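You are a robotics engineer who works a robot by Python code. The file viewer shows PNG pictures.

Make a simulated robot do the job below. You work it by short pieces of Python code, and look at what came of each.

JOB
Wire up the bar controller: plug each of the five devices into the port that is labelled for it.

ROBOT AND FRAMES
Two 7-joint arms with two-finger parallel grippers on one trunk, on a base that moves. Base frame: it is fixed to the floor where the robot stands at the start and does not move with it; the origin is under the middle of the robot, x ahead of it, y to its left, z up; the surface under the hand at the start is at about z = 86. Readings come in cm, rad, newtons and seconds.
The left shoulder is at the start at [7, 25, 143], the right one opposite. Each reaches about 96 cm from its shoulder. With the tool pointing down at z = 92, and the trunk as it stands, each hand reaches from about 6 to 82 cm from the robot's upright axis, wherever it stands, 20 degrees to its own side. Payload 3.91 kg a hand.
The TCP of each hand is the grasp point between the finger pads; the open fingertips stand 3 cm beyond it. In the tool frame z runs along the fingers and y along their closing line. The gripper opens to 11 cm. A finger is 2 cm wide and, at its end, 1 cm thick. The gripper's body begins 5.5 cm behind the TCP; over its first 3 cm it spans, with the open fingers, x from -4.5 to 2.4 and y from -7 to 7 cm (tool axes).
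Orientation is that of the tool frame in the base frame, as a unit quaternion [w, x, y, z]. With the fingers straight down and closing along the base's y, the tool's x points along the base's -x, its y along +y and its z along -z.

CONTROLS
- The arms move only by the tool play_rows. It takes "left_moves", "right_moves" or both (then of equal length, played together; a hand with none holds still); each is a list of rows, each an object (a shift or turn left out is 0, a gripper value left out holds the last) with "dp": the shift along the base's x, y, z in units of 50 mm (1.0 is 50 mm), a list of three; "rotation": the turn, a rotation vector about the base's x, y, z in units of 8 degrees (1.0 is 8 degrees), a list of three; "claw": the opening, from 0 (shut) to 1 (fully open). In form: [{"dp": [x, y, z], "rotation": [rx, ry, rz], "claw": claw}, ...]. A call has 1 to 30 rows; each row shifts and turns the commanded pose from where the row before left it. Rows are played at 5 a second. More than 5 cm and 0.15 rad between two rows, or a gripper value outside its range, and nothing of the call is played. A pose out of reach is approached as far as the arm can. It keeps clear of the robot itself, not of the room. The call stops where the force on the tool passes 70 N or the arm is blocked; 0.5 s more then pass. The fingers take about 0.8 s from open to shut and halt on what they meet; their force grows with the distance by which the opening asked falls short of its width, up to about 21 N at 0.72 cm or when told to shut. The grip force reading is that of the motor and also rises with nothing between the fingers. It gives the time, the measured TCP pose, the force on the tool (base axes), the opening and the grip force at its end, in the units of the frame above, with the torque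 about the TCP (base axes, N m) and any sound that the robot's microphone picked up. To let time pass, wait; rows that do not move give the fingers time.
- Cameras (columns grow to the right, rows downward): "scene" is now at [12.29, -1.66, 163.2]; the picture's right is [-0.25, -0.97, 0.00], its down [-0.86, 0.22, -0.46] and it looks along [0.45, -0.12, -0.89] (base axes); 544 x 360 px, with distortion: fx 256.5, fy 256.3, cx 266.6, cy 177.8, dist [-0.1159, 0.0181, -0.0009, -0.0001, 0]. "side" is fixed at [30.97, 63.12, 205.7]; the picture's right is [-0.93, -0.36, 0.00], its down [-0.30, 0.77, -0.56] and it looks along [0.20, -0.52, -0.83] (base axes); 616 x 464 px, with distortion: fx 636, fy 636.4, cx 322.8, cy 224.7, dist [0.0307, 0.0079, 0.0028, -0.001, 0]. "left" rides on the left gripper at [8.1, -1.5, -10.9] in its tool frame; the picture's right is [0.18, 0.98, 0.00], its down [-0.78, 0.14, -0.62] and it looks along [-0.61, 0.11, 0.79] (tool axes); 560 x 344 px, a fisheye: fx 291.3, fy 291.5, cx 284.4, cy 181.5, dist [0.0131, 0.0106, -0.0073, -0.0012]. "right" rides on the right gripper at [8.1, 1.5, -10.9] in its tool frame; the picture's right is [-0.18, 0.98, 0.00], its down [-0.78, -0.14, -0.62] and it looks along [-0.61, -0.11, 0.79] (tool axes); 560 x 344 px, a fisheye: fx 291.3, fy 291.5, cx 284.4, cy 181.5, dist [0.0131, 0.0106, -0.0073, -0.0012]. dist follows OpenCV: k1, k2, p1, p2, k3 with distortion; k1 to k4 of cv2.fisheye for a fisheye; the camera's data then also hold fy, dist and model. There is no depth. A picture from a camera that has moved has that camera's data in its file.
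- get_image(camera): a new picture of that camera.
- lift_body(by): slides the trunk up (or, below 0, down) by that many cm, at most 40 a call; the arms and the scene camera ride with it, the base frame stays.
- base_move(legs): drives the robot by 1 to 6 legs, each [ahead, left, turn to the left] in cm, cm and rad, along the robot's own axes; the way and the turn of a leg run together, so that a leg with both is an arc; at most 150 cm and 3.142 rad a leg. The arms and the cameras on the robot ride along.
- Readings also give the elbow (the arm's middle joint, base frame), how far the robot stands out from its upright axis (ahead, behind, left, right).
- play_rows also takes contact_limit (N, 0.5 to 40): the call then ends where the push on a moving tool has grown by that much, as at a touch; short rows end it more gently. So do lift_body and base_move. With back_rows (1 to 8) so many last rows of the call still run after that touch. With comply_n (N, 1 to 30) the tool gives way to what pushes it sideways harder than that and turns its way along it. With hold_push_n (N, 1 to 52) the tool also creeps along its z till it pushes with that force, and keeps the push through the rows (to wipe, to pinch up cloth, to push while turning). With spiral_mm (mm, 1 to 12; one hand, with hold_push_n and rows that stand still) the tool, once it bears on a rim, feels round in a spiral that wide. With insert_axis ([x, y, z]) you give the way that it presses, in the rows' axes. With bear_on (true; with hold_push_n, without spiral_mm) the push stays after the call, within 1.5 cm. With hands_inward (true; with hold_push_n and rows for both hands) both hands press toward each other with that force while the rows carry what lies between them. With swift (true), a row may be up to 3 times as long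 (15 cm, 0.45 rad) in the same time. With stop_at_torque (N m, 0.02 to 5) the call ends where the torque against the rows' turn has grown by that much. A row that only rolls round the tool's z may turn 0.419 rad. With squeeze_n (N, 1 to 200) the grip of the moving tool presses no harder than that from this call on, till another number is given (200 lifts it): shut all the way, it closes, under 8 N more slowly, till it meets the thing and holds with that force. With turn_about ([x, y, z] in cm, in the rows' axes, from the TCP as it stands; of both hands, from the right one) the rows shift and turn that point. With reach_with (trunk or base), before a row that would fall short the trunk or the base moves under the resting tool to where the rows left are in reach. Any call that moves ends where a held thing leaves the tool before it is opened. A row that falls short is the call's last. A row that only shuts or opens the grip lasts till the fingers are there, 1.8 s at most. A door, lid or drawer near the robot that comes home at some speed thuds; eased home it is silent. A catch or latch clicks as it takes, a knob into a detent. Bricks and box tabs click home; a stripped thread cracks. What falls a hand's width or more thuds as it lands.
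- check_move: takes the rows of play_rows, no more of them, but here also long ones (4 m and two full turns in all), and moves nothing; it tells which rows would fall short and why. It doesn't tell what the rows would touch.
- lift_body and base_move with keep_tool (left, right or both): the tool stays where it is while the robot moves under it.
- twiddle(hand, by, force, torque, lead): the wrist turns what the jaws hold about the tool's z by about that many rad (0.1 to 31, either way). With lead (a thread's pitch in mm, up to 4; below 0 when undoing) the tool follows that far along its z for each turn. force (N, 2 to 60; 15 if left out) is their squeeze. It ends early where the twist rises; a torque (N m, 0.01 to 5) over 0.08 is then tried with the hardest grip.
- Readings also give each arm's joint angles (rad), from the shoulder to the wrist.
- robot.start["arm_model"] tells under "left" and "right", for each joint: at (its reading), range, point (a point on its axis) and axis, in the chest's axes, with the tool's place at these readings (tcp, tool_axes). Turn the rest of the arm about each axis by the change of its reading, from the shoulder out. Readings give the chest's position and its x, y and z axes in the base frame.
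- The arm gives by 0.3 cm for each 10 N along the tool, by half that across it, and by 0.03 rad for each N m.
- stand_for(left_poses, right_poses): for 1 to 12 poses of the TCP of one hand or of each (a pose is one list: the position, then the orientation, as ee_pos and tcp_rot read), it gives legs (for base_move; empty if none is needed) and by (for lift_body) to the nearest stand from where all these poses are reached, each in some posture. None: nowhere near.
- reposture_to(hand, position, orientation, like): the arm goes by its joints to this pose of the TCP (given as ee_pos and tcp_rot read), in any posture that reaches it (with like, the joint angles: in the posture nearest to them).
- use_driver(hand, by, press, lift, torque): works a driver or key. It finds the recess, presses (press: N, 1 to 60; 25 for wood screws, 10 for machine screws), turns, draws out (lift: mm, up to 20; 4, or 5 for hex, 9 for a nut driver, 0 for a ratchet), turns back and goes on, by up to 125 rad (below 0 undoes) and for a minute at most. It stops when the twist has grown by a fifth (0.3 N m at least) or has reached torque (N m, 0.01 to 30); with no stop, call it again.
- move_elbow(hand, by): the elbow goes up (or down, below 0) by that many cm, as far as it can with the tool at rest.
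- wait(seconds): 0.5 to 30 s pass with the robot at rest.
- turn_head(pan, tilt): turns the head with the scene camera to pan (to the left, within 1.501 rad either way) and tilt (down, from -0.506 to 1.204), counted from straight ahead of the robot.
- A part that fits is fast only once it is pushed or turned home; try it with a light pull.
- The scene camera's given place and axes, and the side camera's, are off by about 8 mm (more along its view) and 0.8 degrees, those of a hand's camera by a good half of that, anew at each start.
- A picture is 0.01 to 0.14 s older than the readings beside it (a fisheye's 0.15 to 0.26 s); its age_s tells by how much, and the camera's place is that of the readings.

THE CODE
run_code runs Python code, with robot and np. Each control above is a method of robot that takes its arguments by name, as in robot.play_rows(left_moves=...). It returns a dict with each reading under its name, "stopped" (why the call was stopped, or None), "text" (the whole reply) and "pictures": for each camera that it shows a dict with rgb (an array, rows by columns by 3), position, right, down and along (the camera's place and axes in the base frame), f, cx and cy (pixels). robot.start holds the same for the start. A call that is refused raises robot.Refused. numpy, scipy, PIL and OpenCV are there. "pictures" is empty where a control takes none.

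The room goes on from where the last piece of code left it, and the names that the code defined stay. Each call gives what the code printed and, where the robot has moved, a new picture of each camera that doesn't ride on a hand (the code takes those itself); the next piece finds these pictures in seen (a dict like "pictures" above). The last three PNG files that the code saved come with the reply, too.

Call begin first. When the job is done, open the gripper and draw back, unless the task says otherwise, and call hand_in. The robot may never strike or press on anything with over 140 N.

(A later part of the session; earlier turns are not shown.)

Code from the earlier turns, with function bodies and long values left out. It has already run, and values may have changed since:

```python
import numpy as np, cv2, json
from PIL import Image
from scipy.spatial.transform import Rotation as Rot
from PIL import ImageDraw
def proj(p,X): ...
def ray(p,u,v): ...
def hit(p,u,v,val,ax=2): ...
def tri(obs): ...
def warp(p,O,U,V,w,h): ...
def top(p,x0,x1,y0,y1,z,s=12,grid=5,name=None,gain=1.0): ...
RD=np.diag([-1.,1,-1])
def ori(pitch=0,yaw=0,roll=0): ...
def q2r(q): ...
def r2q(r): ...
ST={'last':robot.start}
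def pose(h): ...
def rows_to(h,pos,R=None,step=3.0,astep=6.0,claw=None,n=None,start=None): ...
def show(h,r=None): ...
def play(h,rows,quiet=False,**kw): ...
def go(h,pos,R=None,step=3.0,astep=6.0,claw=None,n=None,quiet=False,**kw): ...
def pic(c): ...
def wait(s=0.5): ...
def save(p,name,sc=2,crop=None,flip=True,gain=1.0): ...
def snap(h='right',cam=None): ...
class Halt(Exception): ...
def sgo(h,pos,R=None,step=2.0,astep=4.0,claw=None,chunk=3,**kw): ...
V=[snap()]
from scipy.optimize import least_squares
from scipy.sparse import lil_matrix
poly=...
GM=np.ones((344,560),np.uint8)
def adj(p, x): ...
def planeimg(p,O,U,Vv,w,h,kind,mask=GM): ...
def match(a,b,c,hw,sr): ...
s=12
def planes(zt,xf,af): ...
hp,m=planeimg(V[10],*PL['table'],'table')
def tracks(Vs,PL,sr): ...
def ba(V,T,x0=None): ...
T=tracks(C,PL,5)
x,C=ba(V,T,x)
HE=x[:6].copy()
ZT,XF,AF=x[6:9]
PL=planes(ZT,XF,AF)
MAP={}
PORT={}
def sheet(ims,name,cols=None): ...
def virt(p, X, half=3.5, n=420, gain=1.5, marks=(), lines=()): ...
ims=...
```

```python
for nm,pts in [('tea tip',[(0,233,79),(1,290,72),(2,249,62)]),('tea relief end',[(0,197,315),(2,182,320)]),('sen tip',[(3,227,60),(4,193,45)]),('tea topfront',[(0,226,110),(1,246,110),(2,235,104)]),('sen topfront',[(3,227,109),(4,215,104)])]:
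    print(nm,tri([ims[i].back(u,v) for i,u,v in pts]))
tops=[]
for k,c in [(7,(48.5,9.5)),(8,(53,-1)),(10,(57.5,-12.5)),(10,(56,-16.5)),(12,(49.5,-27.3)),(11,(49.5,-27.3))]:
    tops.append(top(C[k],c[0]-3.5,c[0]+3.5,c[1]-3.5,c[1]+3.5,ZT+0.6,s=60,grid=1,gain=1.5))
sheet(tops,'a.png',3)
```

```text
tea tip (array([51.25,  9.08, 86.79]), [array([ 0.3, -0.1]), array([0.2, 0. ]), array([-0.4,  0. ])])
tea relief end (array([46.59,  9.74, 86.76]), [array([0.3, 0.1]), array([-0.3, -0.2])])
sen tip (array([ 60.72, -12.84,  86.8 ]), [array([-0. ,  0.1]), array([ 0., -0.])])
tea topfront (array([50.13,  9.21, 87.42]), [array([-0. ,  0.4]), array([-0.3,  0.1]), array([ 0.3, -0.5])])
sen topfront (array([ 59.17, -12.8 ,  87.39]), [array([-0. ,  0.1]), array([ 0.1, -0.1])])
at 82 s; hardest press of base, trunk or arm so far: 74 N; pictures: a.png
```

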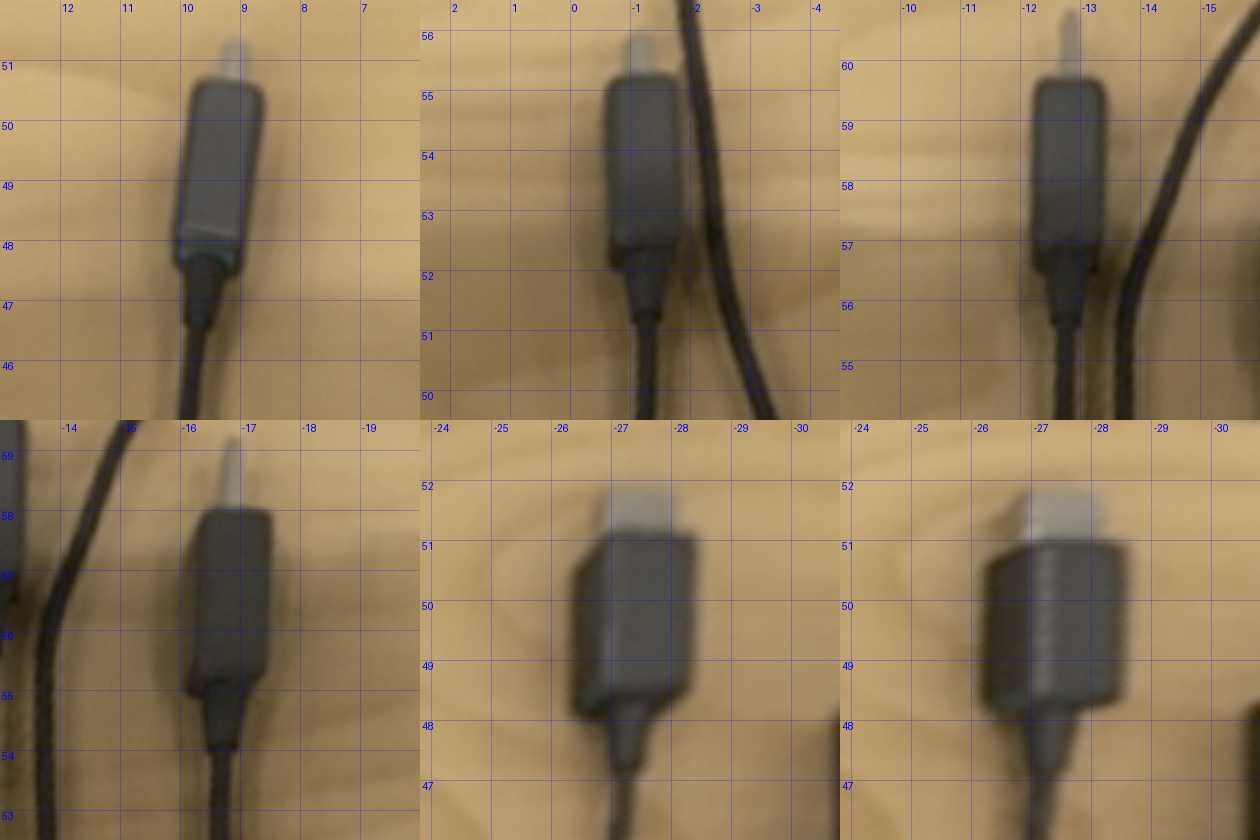

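```python
def cM(c): return np.stack([c['right'],c['down'],c['along']],1)
tt=np.array([p['R'].inv().apply(adj(p,HE)['position']-p['tcp']) for p in V]); TC=tt.mean(0)
RC=Rot.from_matrix([p['R'].inv().as_matrix()@cM(adj(p,HE)) for p in V]).mean()
print(TC,tt.std(0))
BM=np.ones((344,560),np.uint8)
cv2.fillPoly(BM,[np.round(np.array([559.5,343.5])-np.array([(40,0),(115,150),(115,265),(180,285),(500,235),(780,205),(955,195),(980,80),(1005,0)])/2).astype(np.int32)],0);BM[:3]=0;BM[-3:]=0;BM[:,:3]=0;BM[:,-3:]=0
def fmask(p,w):
    m=BM.copy(); c=adj(p,HE)
    for sg in (1,-1):
        pts=np.array([[a,sg*(w/2+b),z] for z,t in ((3.2,1.2),(-5,2.2)) for a in (-1.3,1.3) for b in (-0.2,t)])
        uv=proj(c,p['tcp']+p['R'].apply(pts)); cv2.fillConvexPoly(m,cv2.convexHull(np.round(uv).astype(np.int32)),0)
    return m
def loc(p,w=None,verbose=True):
    w=ST['last']['right_gripper_width'] if w is None else w
    mask=fmask(p,w); d=np.zeros(6); n=0
    for sr in (8,4):
        c=adj(p,HE+d); Xs=[];us=[]
        for kind,(O,U,Vv,ww,h) in PL.items():
            a,m=planeimg(c,O,U,Vv,ww,h,kind,mask); a=a*cv2.erode(m,np.ones((5,5))); A,mA=MAP[kind]
            if kind=='table': hw=20; cs=[(x,y) for x in range(30,ww-30,20) for y in range(40,h-30,20)]
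            else: hw=11; cs=[(int((14-P_[1]-dy)*s),int((98-z)*s)) for P_ in PORT.values() for z,dy in ((89.55,0),(91.8,1.2),(91.8,-1.2),(87.7,-2.7),(91.8,-2.7))]+[(int((14-y)*s),int((98-94)*s)) for y in (-1,-3,-5,-7,-9,-11)]
            for (x_,y_) in cs:
                X=O+x_*U+y_*Vv; sl=(slice(y_-hw,y_+hw+1),slice(x_-hw,x_+hw+1))
                if m[sl].mean()<(0.85 if kind=='table' else 0.99) or mA[sl].mean()<0.95 or np.linalg.norm(X-c['position'])>35: continue
                mm=match(A,a,(x_,y_),hw,sr)
                if mm and mm[1]>0.75: Xs.append(X);us.append(proj(c,X+mm[0][0]*U+mm[0][1]*Vv))
        n=len(Xs)
        if n<4: break
        Xs=np.array(Xs);us=np.array(us)
        f=lambda d:np.r_[((proj(adj(p,HE+d),Xs)-us)/0.25).ravel(),d/([0.15]*3+[0.003]*3)]
        o=least_squares(f,d,loss='soft_l1',x_scale=[1,1,1,.05,.05,.05]); d=o.x
    c=adj(p,HE+d); R=Rot.from_matrix(cM(c))*RC.inv(); c['R']=R; c['tcp']=c['position']-R.apply(TC)
    if verbose:
        e=(R*Rot.from_matrix(RD).inv()).as_euler('yxz',degrees=True)
        print('loc n',n,'res',round(float(np.median(np.abs(o.fun[:-6]))*.25),2) if n>=4 else None,'tcp',c['tcp'],'vs read',c['tcp']-p['tcp'],'pry',np.array([-e[0],e[1],e[2]]))
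    return c
def look(): return loc(snap())
def rel(dp,rv=(0,0,0),n=None,claw=None,step=1.0,quiet=False,**kw):
    dp=np.array(dp,float);rv=np.array(rv,float)
    n=n or max(1,int(np.ceil(max(np.linalg.norm(dp)/step,np.linalg.norm(rv)/4))))
    row={'dp':(dp/5/n).tolist(),'rotation':(rv/8/n).tolist()}
    if claw is not None: row['claw']=claw
    return play('right',[dict(row) for _ in range(n)],quiet=quiet,**kw)
sgo('right',[56,4,100],ori(15,0))
sgo('right',[57,5,91],ori(15,0),claw=0)
rel([0,0,0],n=3,claw=0)
c=look(); save(c,'a.png',gain=1.3)
r=rel([0,0,-2.6],step=0.12,contact_limit=2.5)
c=look(); show('right'); save(c,'b.png',gain=1.3)
rel([0,0,2])
```

```text
[  7.74   1.62 -10.6 ] [0.09 0.08 0.09]
right pos [55.94  3.9  99.96] pitch,roll,yaw [15.2  0.  -0.3] F [-1.0, -0.5, 0.2] M [-0.03, -0.02, 0.01] w 11.0 gf 0.1 elb [17.18, -10.06, 110.04] stop None
right pos [56.85  5.1  91.25] pitch,roll,yaw [14.9 -0.4  0.2] F [0.1, 0.2, -0.2] M [0.0, -0.01, 0.01] w 0.0 gf 15.6 elb [17.16, -9.57, 110.34] stop None
right pos [56.83  5.07 91.27] pitch,roll,yaw [14.9 -0.3  0.2] F [-0.2, 0.4, -0.2] M [-0.02, 0.01, 0.02] w 0.0 gf 15.6 elb [17.16, -9.57, 110.34] stop None
loc n 44 res 0.05 tcp [56.93  5.22 91.31] vs read [0.1  0.15 0.04] pry [14.92 -0.14  0.12]
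right pos [56.95  5.23 89.2 ] pitch,roll,yaw [14.9 -0.3  0.2] F [0.1, 0.4, 0.6] M [0.02, 0.01, -0.04] w 0.0 gf 16.1 elb [17.6, -8.96, 110.27] stop stopped in row 20 (right hand): the force on the tool changed by as much as was asked; the commanded pose now lies on the row's line, as far along as the tool got
loc n 36 res 0.05 tcp [56.99  5.19 89.16] vs read [ 0.05 -0.03 -0.04] pry [14.84 -0.13  0.14]
right pos [56.94  5.22 89.2 ] pitch,roll,yaw [14.9 -0.3  0.2] F [-0.2, -0.6, -0.4] M [-0.01, -0.01, 0.0] w 0.0 gf 16.0 elb [17.68, -9.09, 110.34] stop None
right pos [56.98  5.28 91.14] pitch,roll,yaw [14.9 -0.2  0.1] F [-0.8, -0.3, 0.0] M [-0.02, 0.0, 0.02] w 0.0 gf 15.8 elb [17.28, -9.23, 110.24] stop None
at 95 s; hardest press of base, trunk or arm so far: 74 N; pictures: scene, side, a.png, b.png
```

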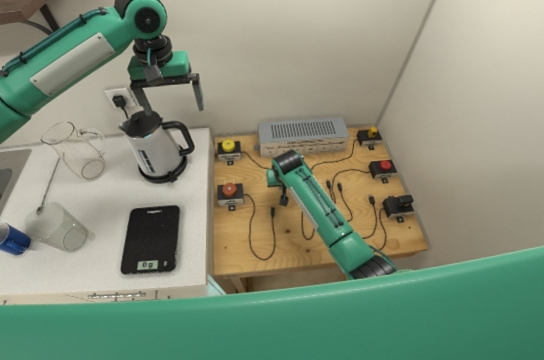

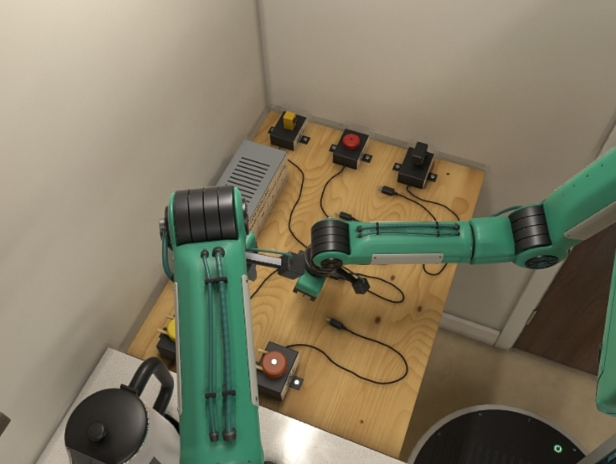

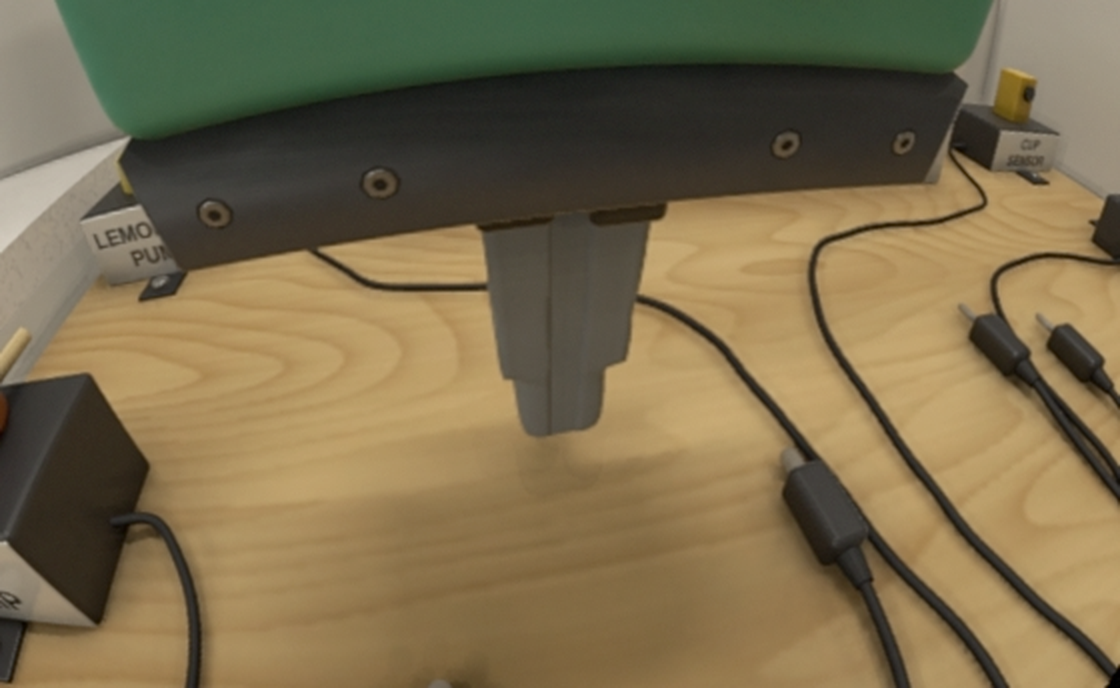

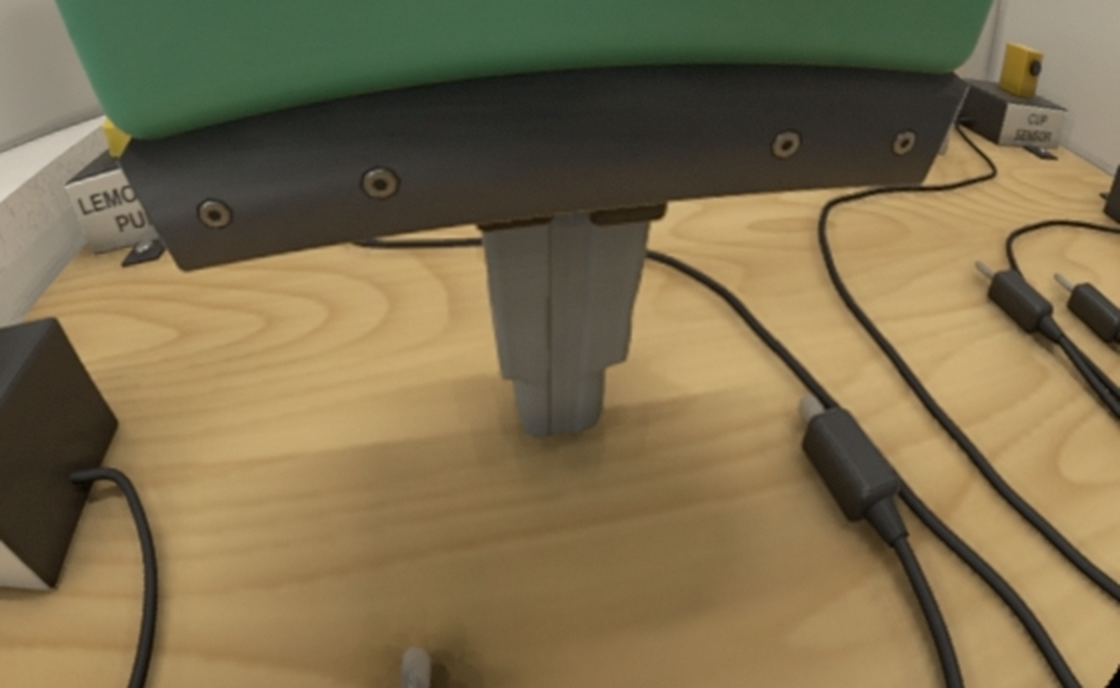

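```python
def T2W(c,P): return c['tcp']+c['R'].apply(P)
def W2T(c,P): return c['R'].inv().apply(np.array(P)-c['tcp'])
def flines(c,w):
    L=[]
    for sg in(1,-1):
        y=sg*w/2
        for a,b in [((1,y,3),(1,y,-2)),((1,y,3),(-1,y,3)),((-1,y,3),(-1,y,-2)),((1,y,3),(1,y+sg,3))]: L.append((T2W(c,a),T2W(c,b)))
    return L
i1=virt(c,T2W(c,[0,0,2]),half=2.5,n=600,lines=flines(c,0))
PITCH=15
def hd(yaw): return np.array([np.cos(np.radians(yaw)),np.sin(np.radians(yaw)),0])
def grasp_tcp(front,yaw,back=1.5,z=89.3,pitch=PITCH):
    # front: middle of the plug body's front face; fingertip centre lies 'back' behind it
    g=np.array([front[0],front[1],0])-hd(yaw)*(back+3*np.sin(np.radians(pitch))); g[2]=z; return g
G=grasp_tcp([50.2,9.22],-8)
rel([0,0,2],claw=0.3)
sgo('right',G+[0,0,2.5],ori(15,-8),claw=0.3)
c=look()
i2=virt(c,[49,9.4,87.2],half=3,n=600,lines=flines(c,ST['last']['right_gripper_width']),marks=[[51.25,9.08,86.79],[46.59,9.74,86.76]])
sheet([i1,i2],'a.png'); print(G)
```

```text
right pos [56.98  4.92 93.21] pitch,roll,yaw [14.9 -0.3  0.2] F [0.5, -0.2, 0.4] M [-0.01, 0.03, 0.01] w 3.28 gf 0.1 elb [17.59, -9.48, 110.39] stop None
right pos [47.82  9.83 91.58] pitch,roll,yaw [15.1  0.  -8.2] F [-0.4, 0.1, -0.4] M [0.02, -0.02, 0.02] w 3.28 gf 0.1 elb [9.95, -6.77, 108.44] stop None
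loc n 19 res 0.1 tcp [47.87  9.77 91.73] vs read [ 0.05 -0.06  0.16] pry [15.    0.08 -8.13]
[47.95  9.54 89.3 ]
at 98 s; hardest press of base, trunk or arm so far: 74 N; pictures: scene, side, a.png
```

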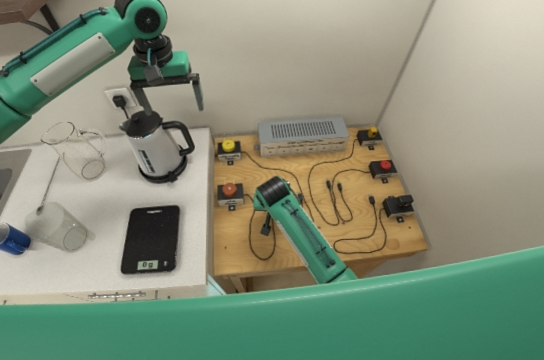

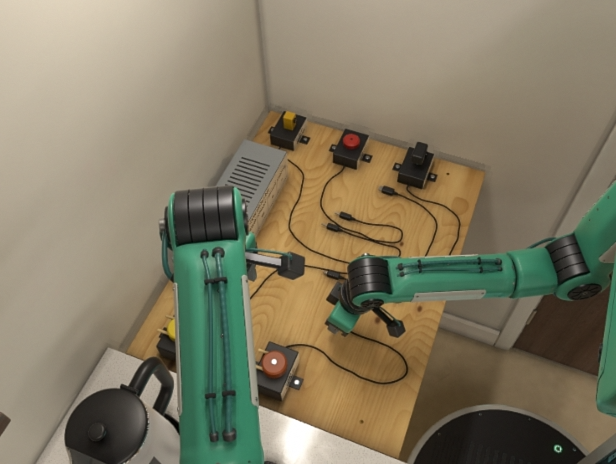

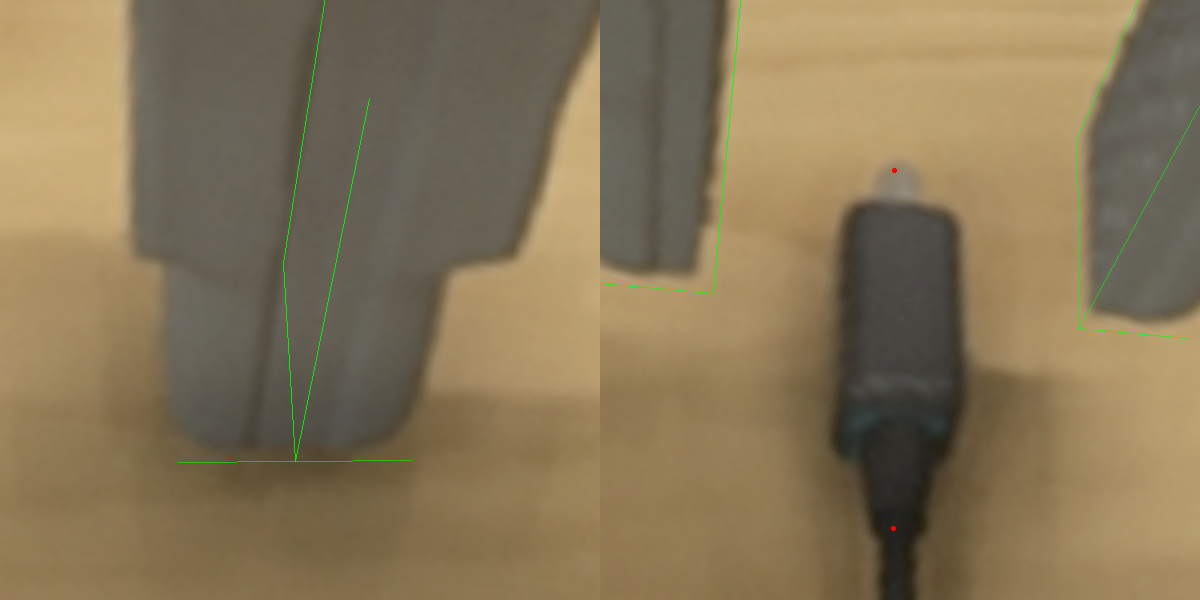

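```python
def servo(G,R,c=None,tol=0.04,it=3,step=0.6):
    for i in range(it):
        c=c or look()
        d=np.array(G)-c['tcp']; rv=(R*c['R'].inv()).as_rotvec(degrees=True)
        if np.abs(d).max()<tol and np.abs(rv).max()<0.4: return c
        r=rel(d,rv,step=step,quiet=True)
        if r['stopped']: raise Halt(r['stopped'])
        c=None
    return look()
def close(w0):
    rows=[{'claw':float(a)} for a in np.linspace(w0/11,0.08,5)[1:]]+[{'claw':0}]*3
    return play('right',rows)
c=servo(G+[0,0,0.5],ori(15,-8),c,it=1)
c=servo(G,ori(15,-8),c,it=1)
show('right')
i1=virt(c,[49,9.4,87.2],half=3,n=500)
close(3.3); c=look(); cg=c
i2=virt(c,[49,9.4,87.2],half=3,n=500,marks=[[51.25,9.08,86.79],[46.59,9.74,86.76]])
rel([0,0,3.0]); c=look()
i3=virt(c,T2W(c,W2T(cg,[49,9.4,87.2])),half=3,n=500,marks=T2W(c,W2T(cg,[[51.25,9.08,86.79],[46.59,9.74,86.76]])))
sheet([i1,i2,i3],'a.png')
```

```text
loc n 11 res 0.08 tcp [48.05  9.41 89.89] vs read [-0.12  0.04 -0.12] pry [14.91  0.09 -8.12]
loc n 11 res 0.13 tcp [48.03  9.5  89.23] vs read [0.02 0.18 0.01] pry [14.92  0.03 -8.16]
right pos [48.01  9.32 89.22] pitch,roll,yaw [15.   0.2 -8.2] F [1.1, -0.1, -0.5] M [0.01, 0.02, 0.02] w 3.28 gf 0.0 elb [9.74, -6.76, 108.35] stop None
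right pos [47.85  9.47 89.21] pitch,roll,yaw [15.2 -0.2 -8.2] F [-0.6, 1.4, 0.4] M [0.02, -0.02, -0.02] w 1.19 gf 19.3 elb [9.61, -6.84, 108.49] stop None
loc n 11 res 0.09 tcp [47.92  9.48 89.27] vs read [0.07 0.01 0.06] pry [15.03 -0.17 -8.12]
right pos [48.01  9.69 92.16] pitch,roll,yaw [15.2 -0.2 -8.1] F [-0.7, 0.0, -1.4] M [0.01, -0.02, -0.01] w 1.19 gf 19.2 elb [9.61, -6.66, 108.46] stop None
loc n 20 res 0.11 tcp [47.97  9.63 92.2 ] vs read [-0.05 -0.07  0.06] pry [15.18 -0.14 -8.13]
at 106 s; hardest press of base, trunk or arm so far: 74 N; pictures: scene, side, a.png
```

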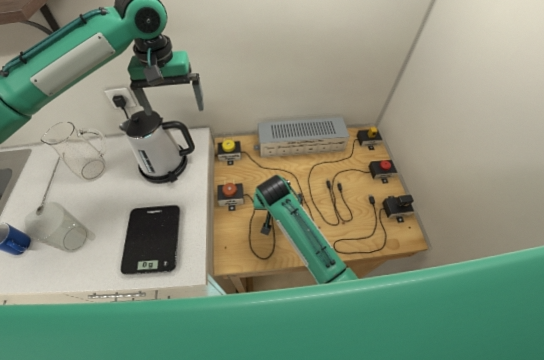

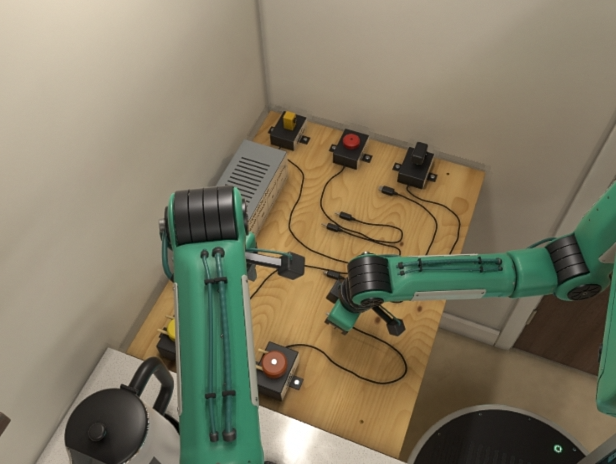

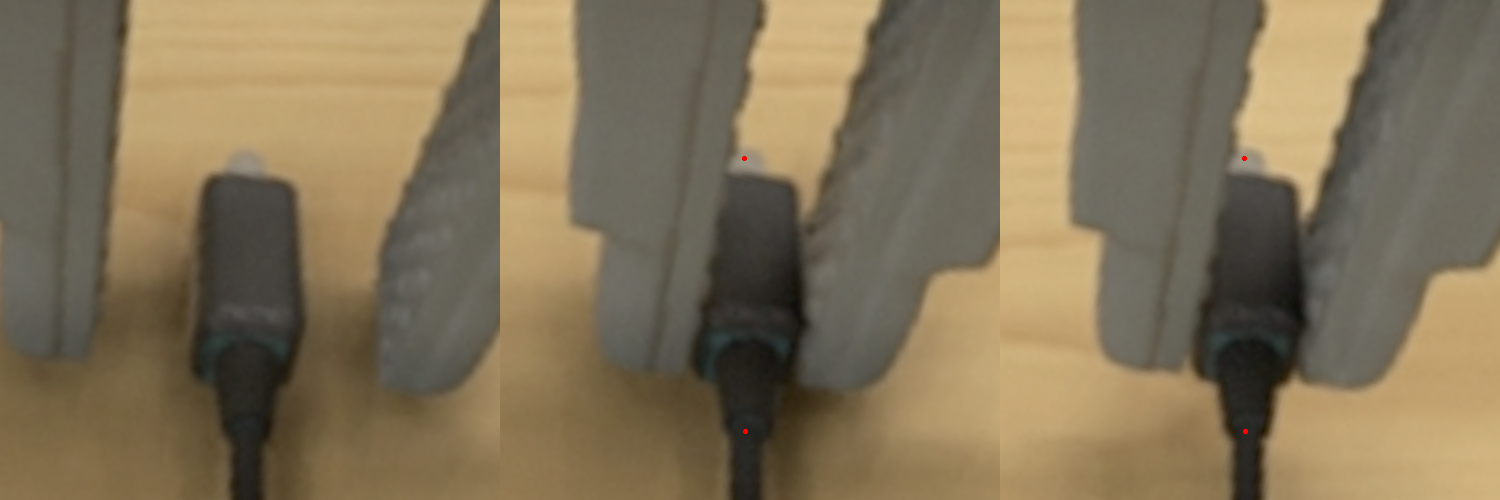

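```python
TIP=W2T(cg,[51.25,9.04,86.79]); print(TIP)
RI=ori(15,0)
def tcp_for(tipw,R=None): return np.array(tipw)-(R or RI).apply(TIP)
P=PORT['TEA']
sgo('right',tcp_for(P+[-2.5,0,0.5]),RI,step=1.5)
c=servo(tcp_for(P+[-0.4,0,0]),RI,it=3)
print('tip',T2W(c,TIP)-P); show('right')
def portview(c,P,name='a.png'):
    i1=virt(c,T2W(c,TIP)+[-0.8,0,0],half=3,n=600,marks=[T2W(c,TIP),P])
    i2=virt(c,T2W(c,TIP),half=1.2,n=600)
    sheet([i1,i2],name)
portview(c,P); save(c,'b.png',gain=1.3)
```

```text
[-2.6   0.04  3.27]
right pos [67.08  7.46 92.72] pitch,roll,yaw [15.1  0.4  0.3] F [-0.3, 0.1, 0.5] M [0.01, 0.01, -0.01] w 1.19 gf 19.2 elb [27.27, -5.09, 115.49] stop None
loc n 46 res 0.07 tcp [67.21  7.47 92.62] vs read [ 0.13  0.03 -0.09] pry [15.08  0.23  0.18]
loc n 40 res 0.05 tcp [69.56  7.7  92.02] vs read [-0.08  0.08  0.  ] pry [14.95 -0.24  0.2 ]
loc n 37 res 0.08 tcp [69.5   7.52 92.06] vs read [ 0.11 -0.02  0.02] pry [14.92  0.2   0.19]
loc n 37 res 0.06 tcp [69.54  7.53 92.03] vs read [ 0.11 -0.02  0.01] pry [14.89  0.13 -0.3 ]
tip [-0.37 -0.06 -0.01]
right pos [69.43  7.55 92.02] pitch,roll,yaw [14.8  0.  -0.3] F [-0.2, 1.0, -0.4] M [0.01, 0.03, 0.01] w 1.19 gf 19.2 elb [29.64, -4.29, 117.69] stop None
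at 115 s; hardest press of base, trunk or arm so far: 74 N; pictures: scene, side, a.png, b.png
```

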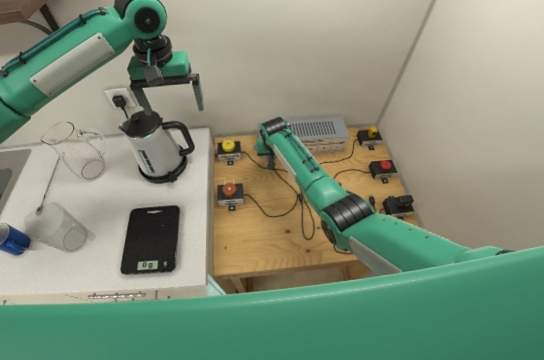

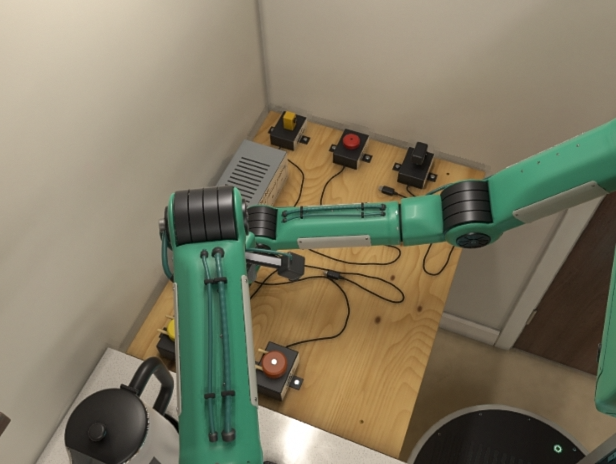

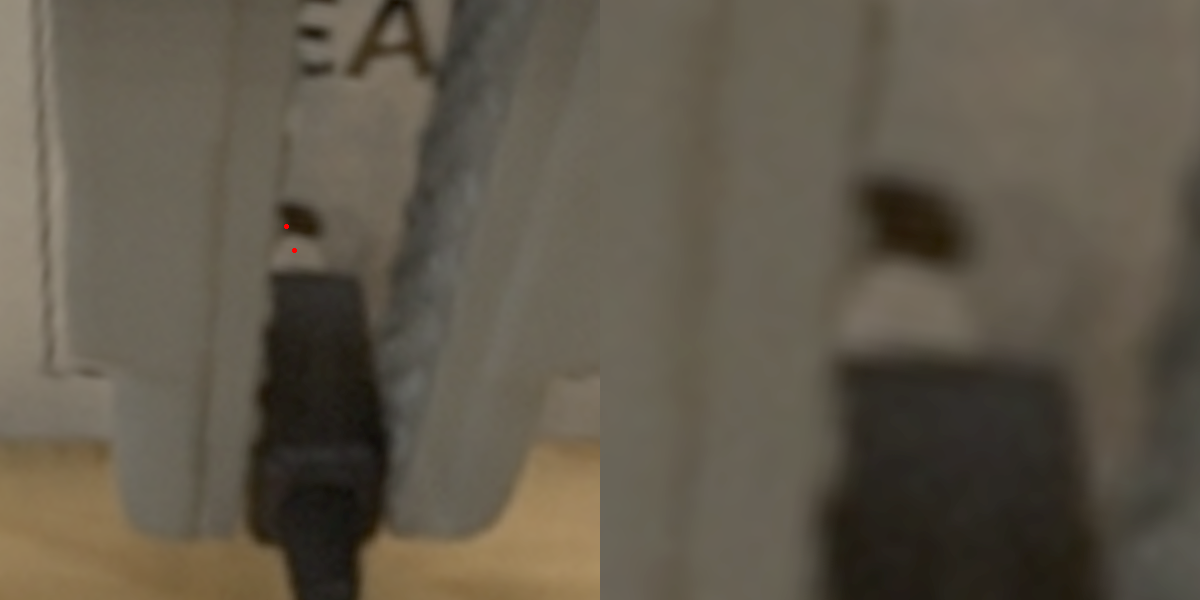

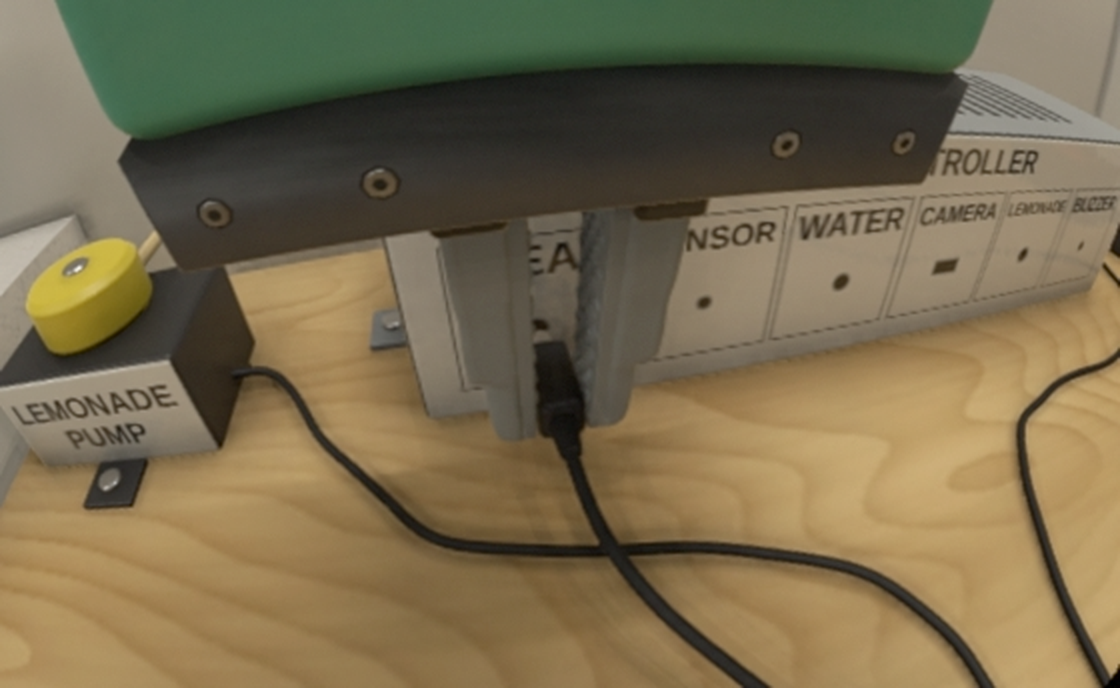

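```python
def status(P):
    c=loc(snap(),verbose=False); r=ST['last']
    print('tip-port',T2W(c,TIP)-P,'F',r['right_ft_force'],'M',r['right_moment'],'w',r['right_gripper_width'],{k:v for k,v in r.items() if 'sound' in k or 'heard' in k}); return c
def snd(r):
    for l in r['text'].split('\n'):
        if any(k in l for k in('sound','click','heard','micro')): print('  >>',l)
r=rel([0.2,0.04,0],n=2,quiet=True); c=status(P)
for i in range(3):
    r=rel([0.3,0,0],n=3,contact_limit=6,quiet=True); snd(r); c=status(P)
    if r['stopped']: break
portview(c,P)
```

```text
tip-port [-0.15  0.04 -0.  ] F [-0.4, 0.4, 0.6] M [-0.01, 0.02, 0.03] w 1.19 {}
right pos [69.9   7.48 91.9 ] pitch,roll,yaw [14.8  0.1 -0.5] F [0.2, -1.0, 1.0] M [-0.02, 0.02, -0.03] w 1.19 gf 19.3 elb [30.28, -4.22, 117.82] stop stopped in row 3 (right hand): the force on the tool changed by as much as was asked; the commanded pose now lies on the row's line, as far along as the tool got
tip-port [-0.01 -0.02 -0.04] F [0.2, -0.3, 0.2] M [0.02, -0.04, -0.04] w 1.19 {}
at 118 s; hardest press of base, trunk or arm so far: 74 N; pictures: scene, side, a.png
```

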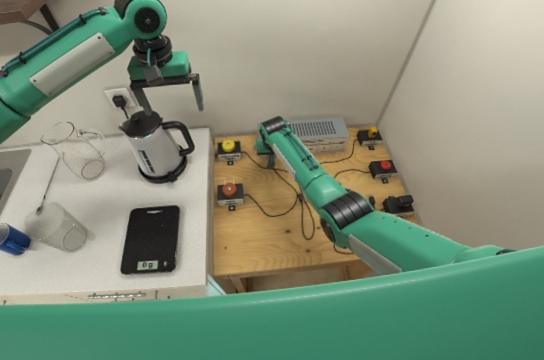

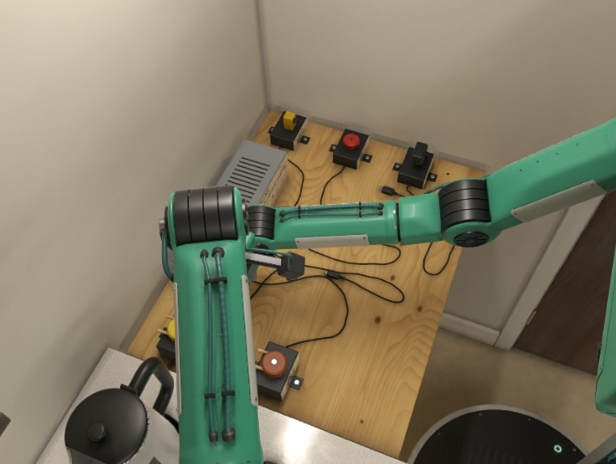

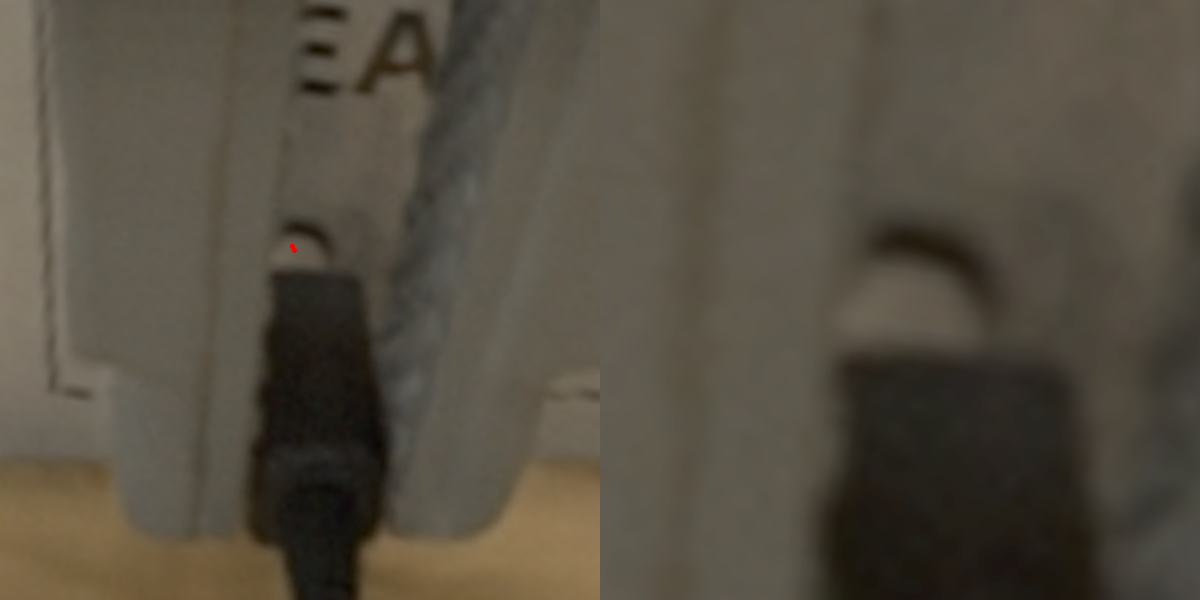

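```python
r=rel([-0.1,-0.02,0.08],n=2,quiet=True); c=status(P)
for i in range(3):
    r=rel([0.3,0,0],n=4,contact_limit=6,quiet=True); snd(r); c=status(P)
    if r['stopped']: break
portview(c,P)
```

```text
tip-port [-0.04 -0.02  0.15] F [0.7, -0.1, 0.3] M [-0.03, 0.01, -0.01] w 1.21 {}
tip-port [ 0.13 -0.01  0.09] F [-2.2, -2.1, -1.3] M [-0.05, 0.06, -0.05] w 1.21 {}
tip-port [ 0.35 -0.02  0.09] F [-6.2, -0.1, -0.3] M [-0.04, 0.19, -0.03] w 1.21 {}
tip-port [ 0.45 -0.02  0.09] F [-9.6, -1.5, 0.9] M [-0.05, 0.21, -0.08] w 1.21 {}
at 125 s; hardest press of base, trunk or arm so far: 74 N; pictures: scene, side, a.png
```

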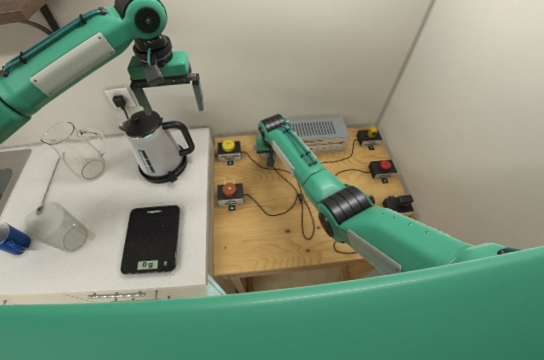

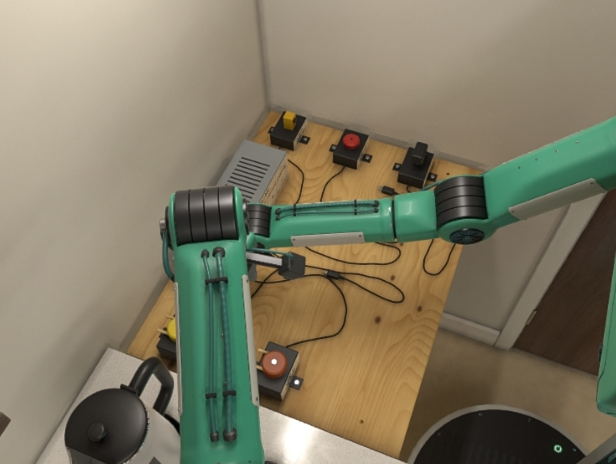

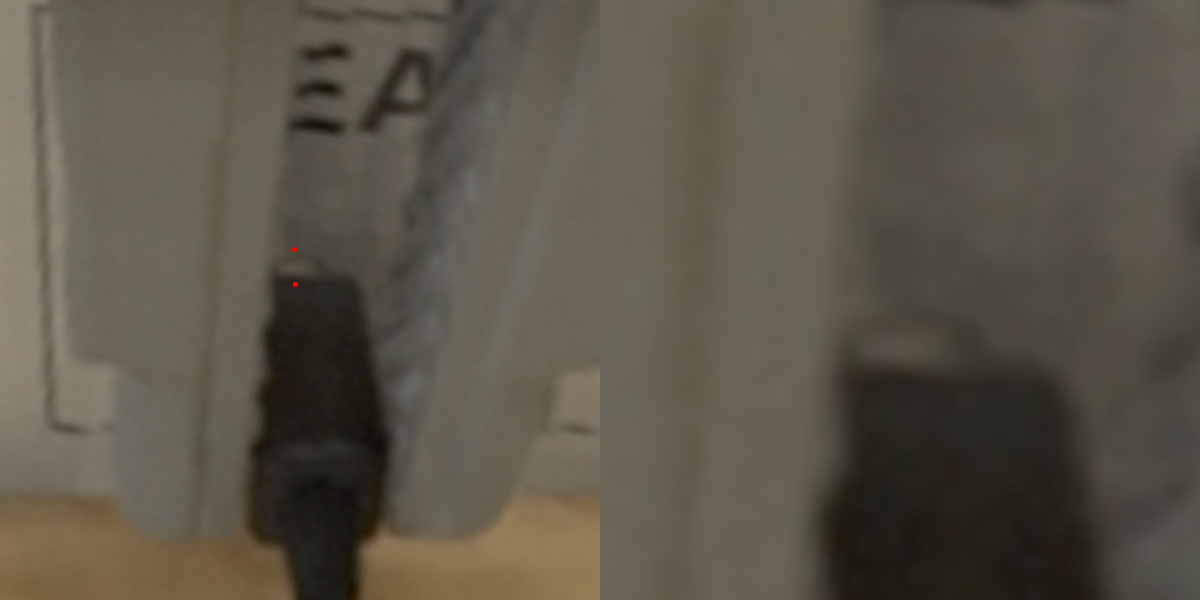

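```python
ims=[]
for i in range(5):
    r=rel([0.22,0,0],n=3,contact_limit=12,quiet=True); snd(r); c=status(P)
    ims.append(virt(c,T2W(c,TIP)+[-1.2,0,0],half=2.5,n=400))
    if r['stopped'] or ST['last']['right_ft_force'][0]<-19: break
sheet(ims,'a.png',3)
```

```text
tip-port [ 0.56 -0.02  0.08] F [-12.0, -1.7, 1.8] M [-0.05, 0.27, -0.04] w 1.21 {}
  >> heard: snap
tip-port [ 0.93 -0.03  0.06] F [-9.8, -1.4, 0.4] M [0.0, 0.2, -0.02] w 1.21 {}
tip-port [ 0.94 -0.04  0.06] F [-16.6, -1.3, 2.8] M [-0.05, 0.26, -0.02] w 1.21 {}
tip-port [ 0.95 -0.04  0.05] F [-19.7, 1.1, 1.8] M [-0.04, 0.37, 0.01] w 1.21 {}
at 131 s; hardest press of base, trunk or arm so far: 74 N; pictures: scene, side, a.png
```

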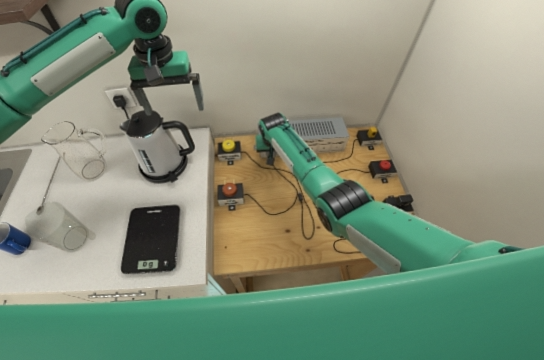

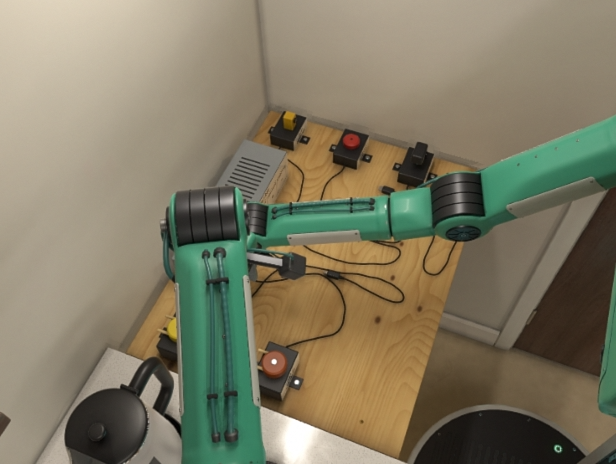

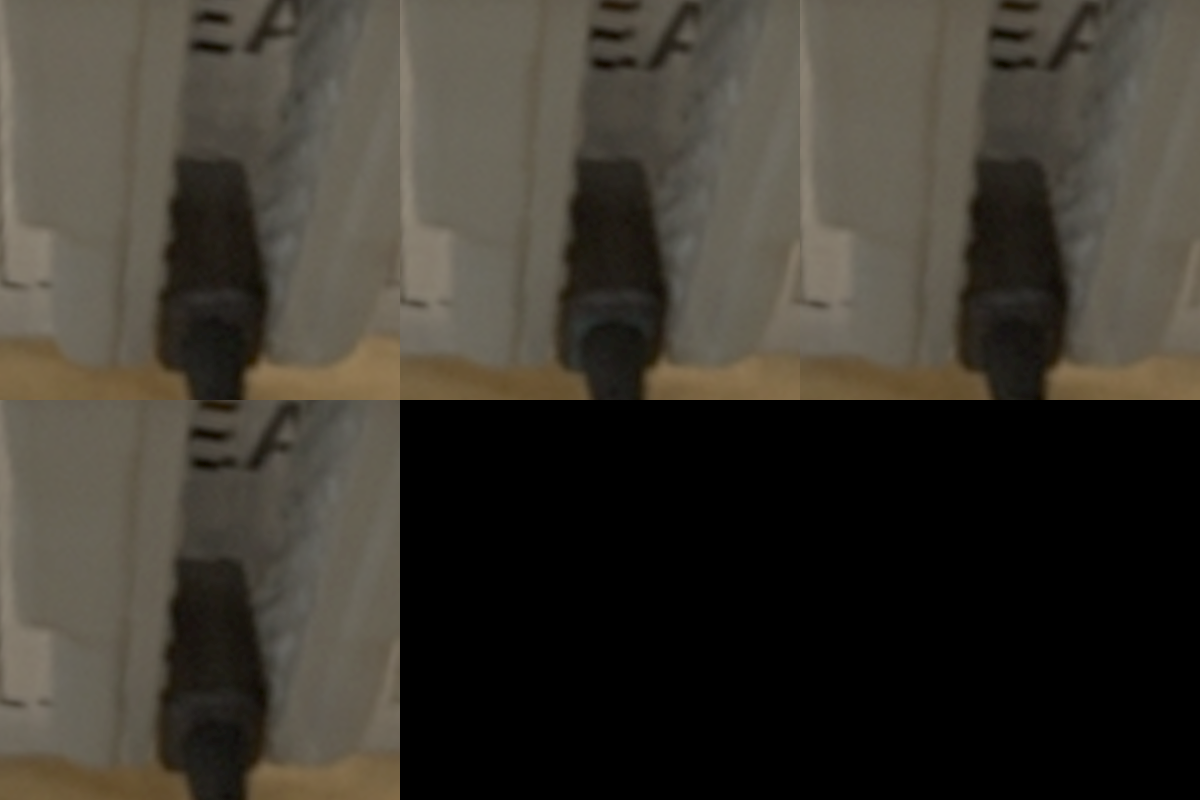

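```python
def relax(P,target=-1.0):
    for i in range(5):
        f=ST['last']['right_ft_force'][0]
        if f>target-1.5: break
        rel([max(-0.4,(f-target)*0.028),0,0],n=2,quiet=True); c=status(P)
def release(w=2.6):
    w0=ST['last']['right_gripper_width']
    play('right',[{'claw':float(a)} for a in np.linspace(w0/11,w/11,4)[1:]]+[{'claw':w/11}]*2)
relax(P); release()
rel([-0.8,0,3.5],step=0.7)
sgo('right',[62,3,98],ori(18,0),claw=0.6)
c=look(); save(c,'a.png',gain=1.3)
sheet([virt(c,P+[-1.2,0,0],half=3,n=500)],'b.png')
sgo('right',[53,-1,96],ori(15,0),claw=0.6)
c=look(); save(c,'c.png',gain=1.3)
```

```text
tip-port [ 0.96 -0.04  0.05] F [-12.8, -0.5, 2.8] M [-0.01, 0.24, 0.02] w 1.21 {}
tip-port [ 0.96 -0.04  0.05] F [-2.4, -0.3, -0.1] M [-0.03, 0.04, 0.0] w 1.21 {}
right pos [70.86  7.62 91.99] pitch,roll,yaw [14.7 -0.2 -0.4] F [-0.6, 0.3, -0.3] M [-0.02, 0.0, -0.01] w 2.63 gf 0.1 elb [31.28, -3.99, 119.07] stop None
right pos [70.21  7.7  95.68] pitch,roll,yaw [14.7 -0.2 -0.4] F [0.5, 0.6, 0.0] M [-0.03, -0.03, 0.0] w 2.63 gf 0.0 elb [30.17, -4.4, 118.09] stop None
right pos [61.94  2.94 98.08] pitch,roll,yaw [18.2 -0.1 -0. ] F [0.0, 0.4, 0.0] M [0.0, 0.01, 0.03] w 6.62 gf 0.1 elb [20.92, -9.79, 111.63] stop None
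loc n 73 res 0.05 tcp [61.97  2.86 98.  ] vs read [ 0.   -0.09 -0.09] pry [18.29 -0.09 -0.  ]
right pos [52.78 -1.11 95.88] pitch,roll,yaw [15.3  0.1  0.1] F [0.1, -0.1, 0.2] M [0.0, -0.01, -0.02] w 6.62 gf 0.0 elb [12.75, -13.16, 109.24] stop None
loc n 61 res 0.04 tcp [52.86 -1.05 95.8 ] vs read [ 0.08  0.03 -0.1 ] pry [15.27  0.19  0.16]
at 142 s; hardest press of base, trunk or arm so far: 74 N; pictures: scene, side, a.png, b.png, c.png
```

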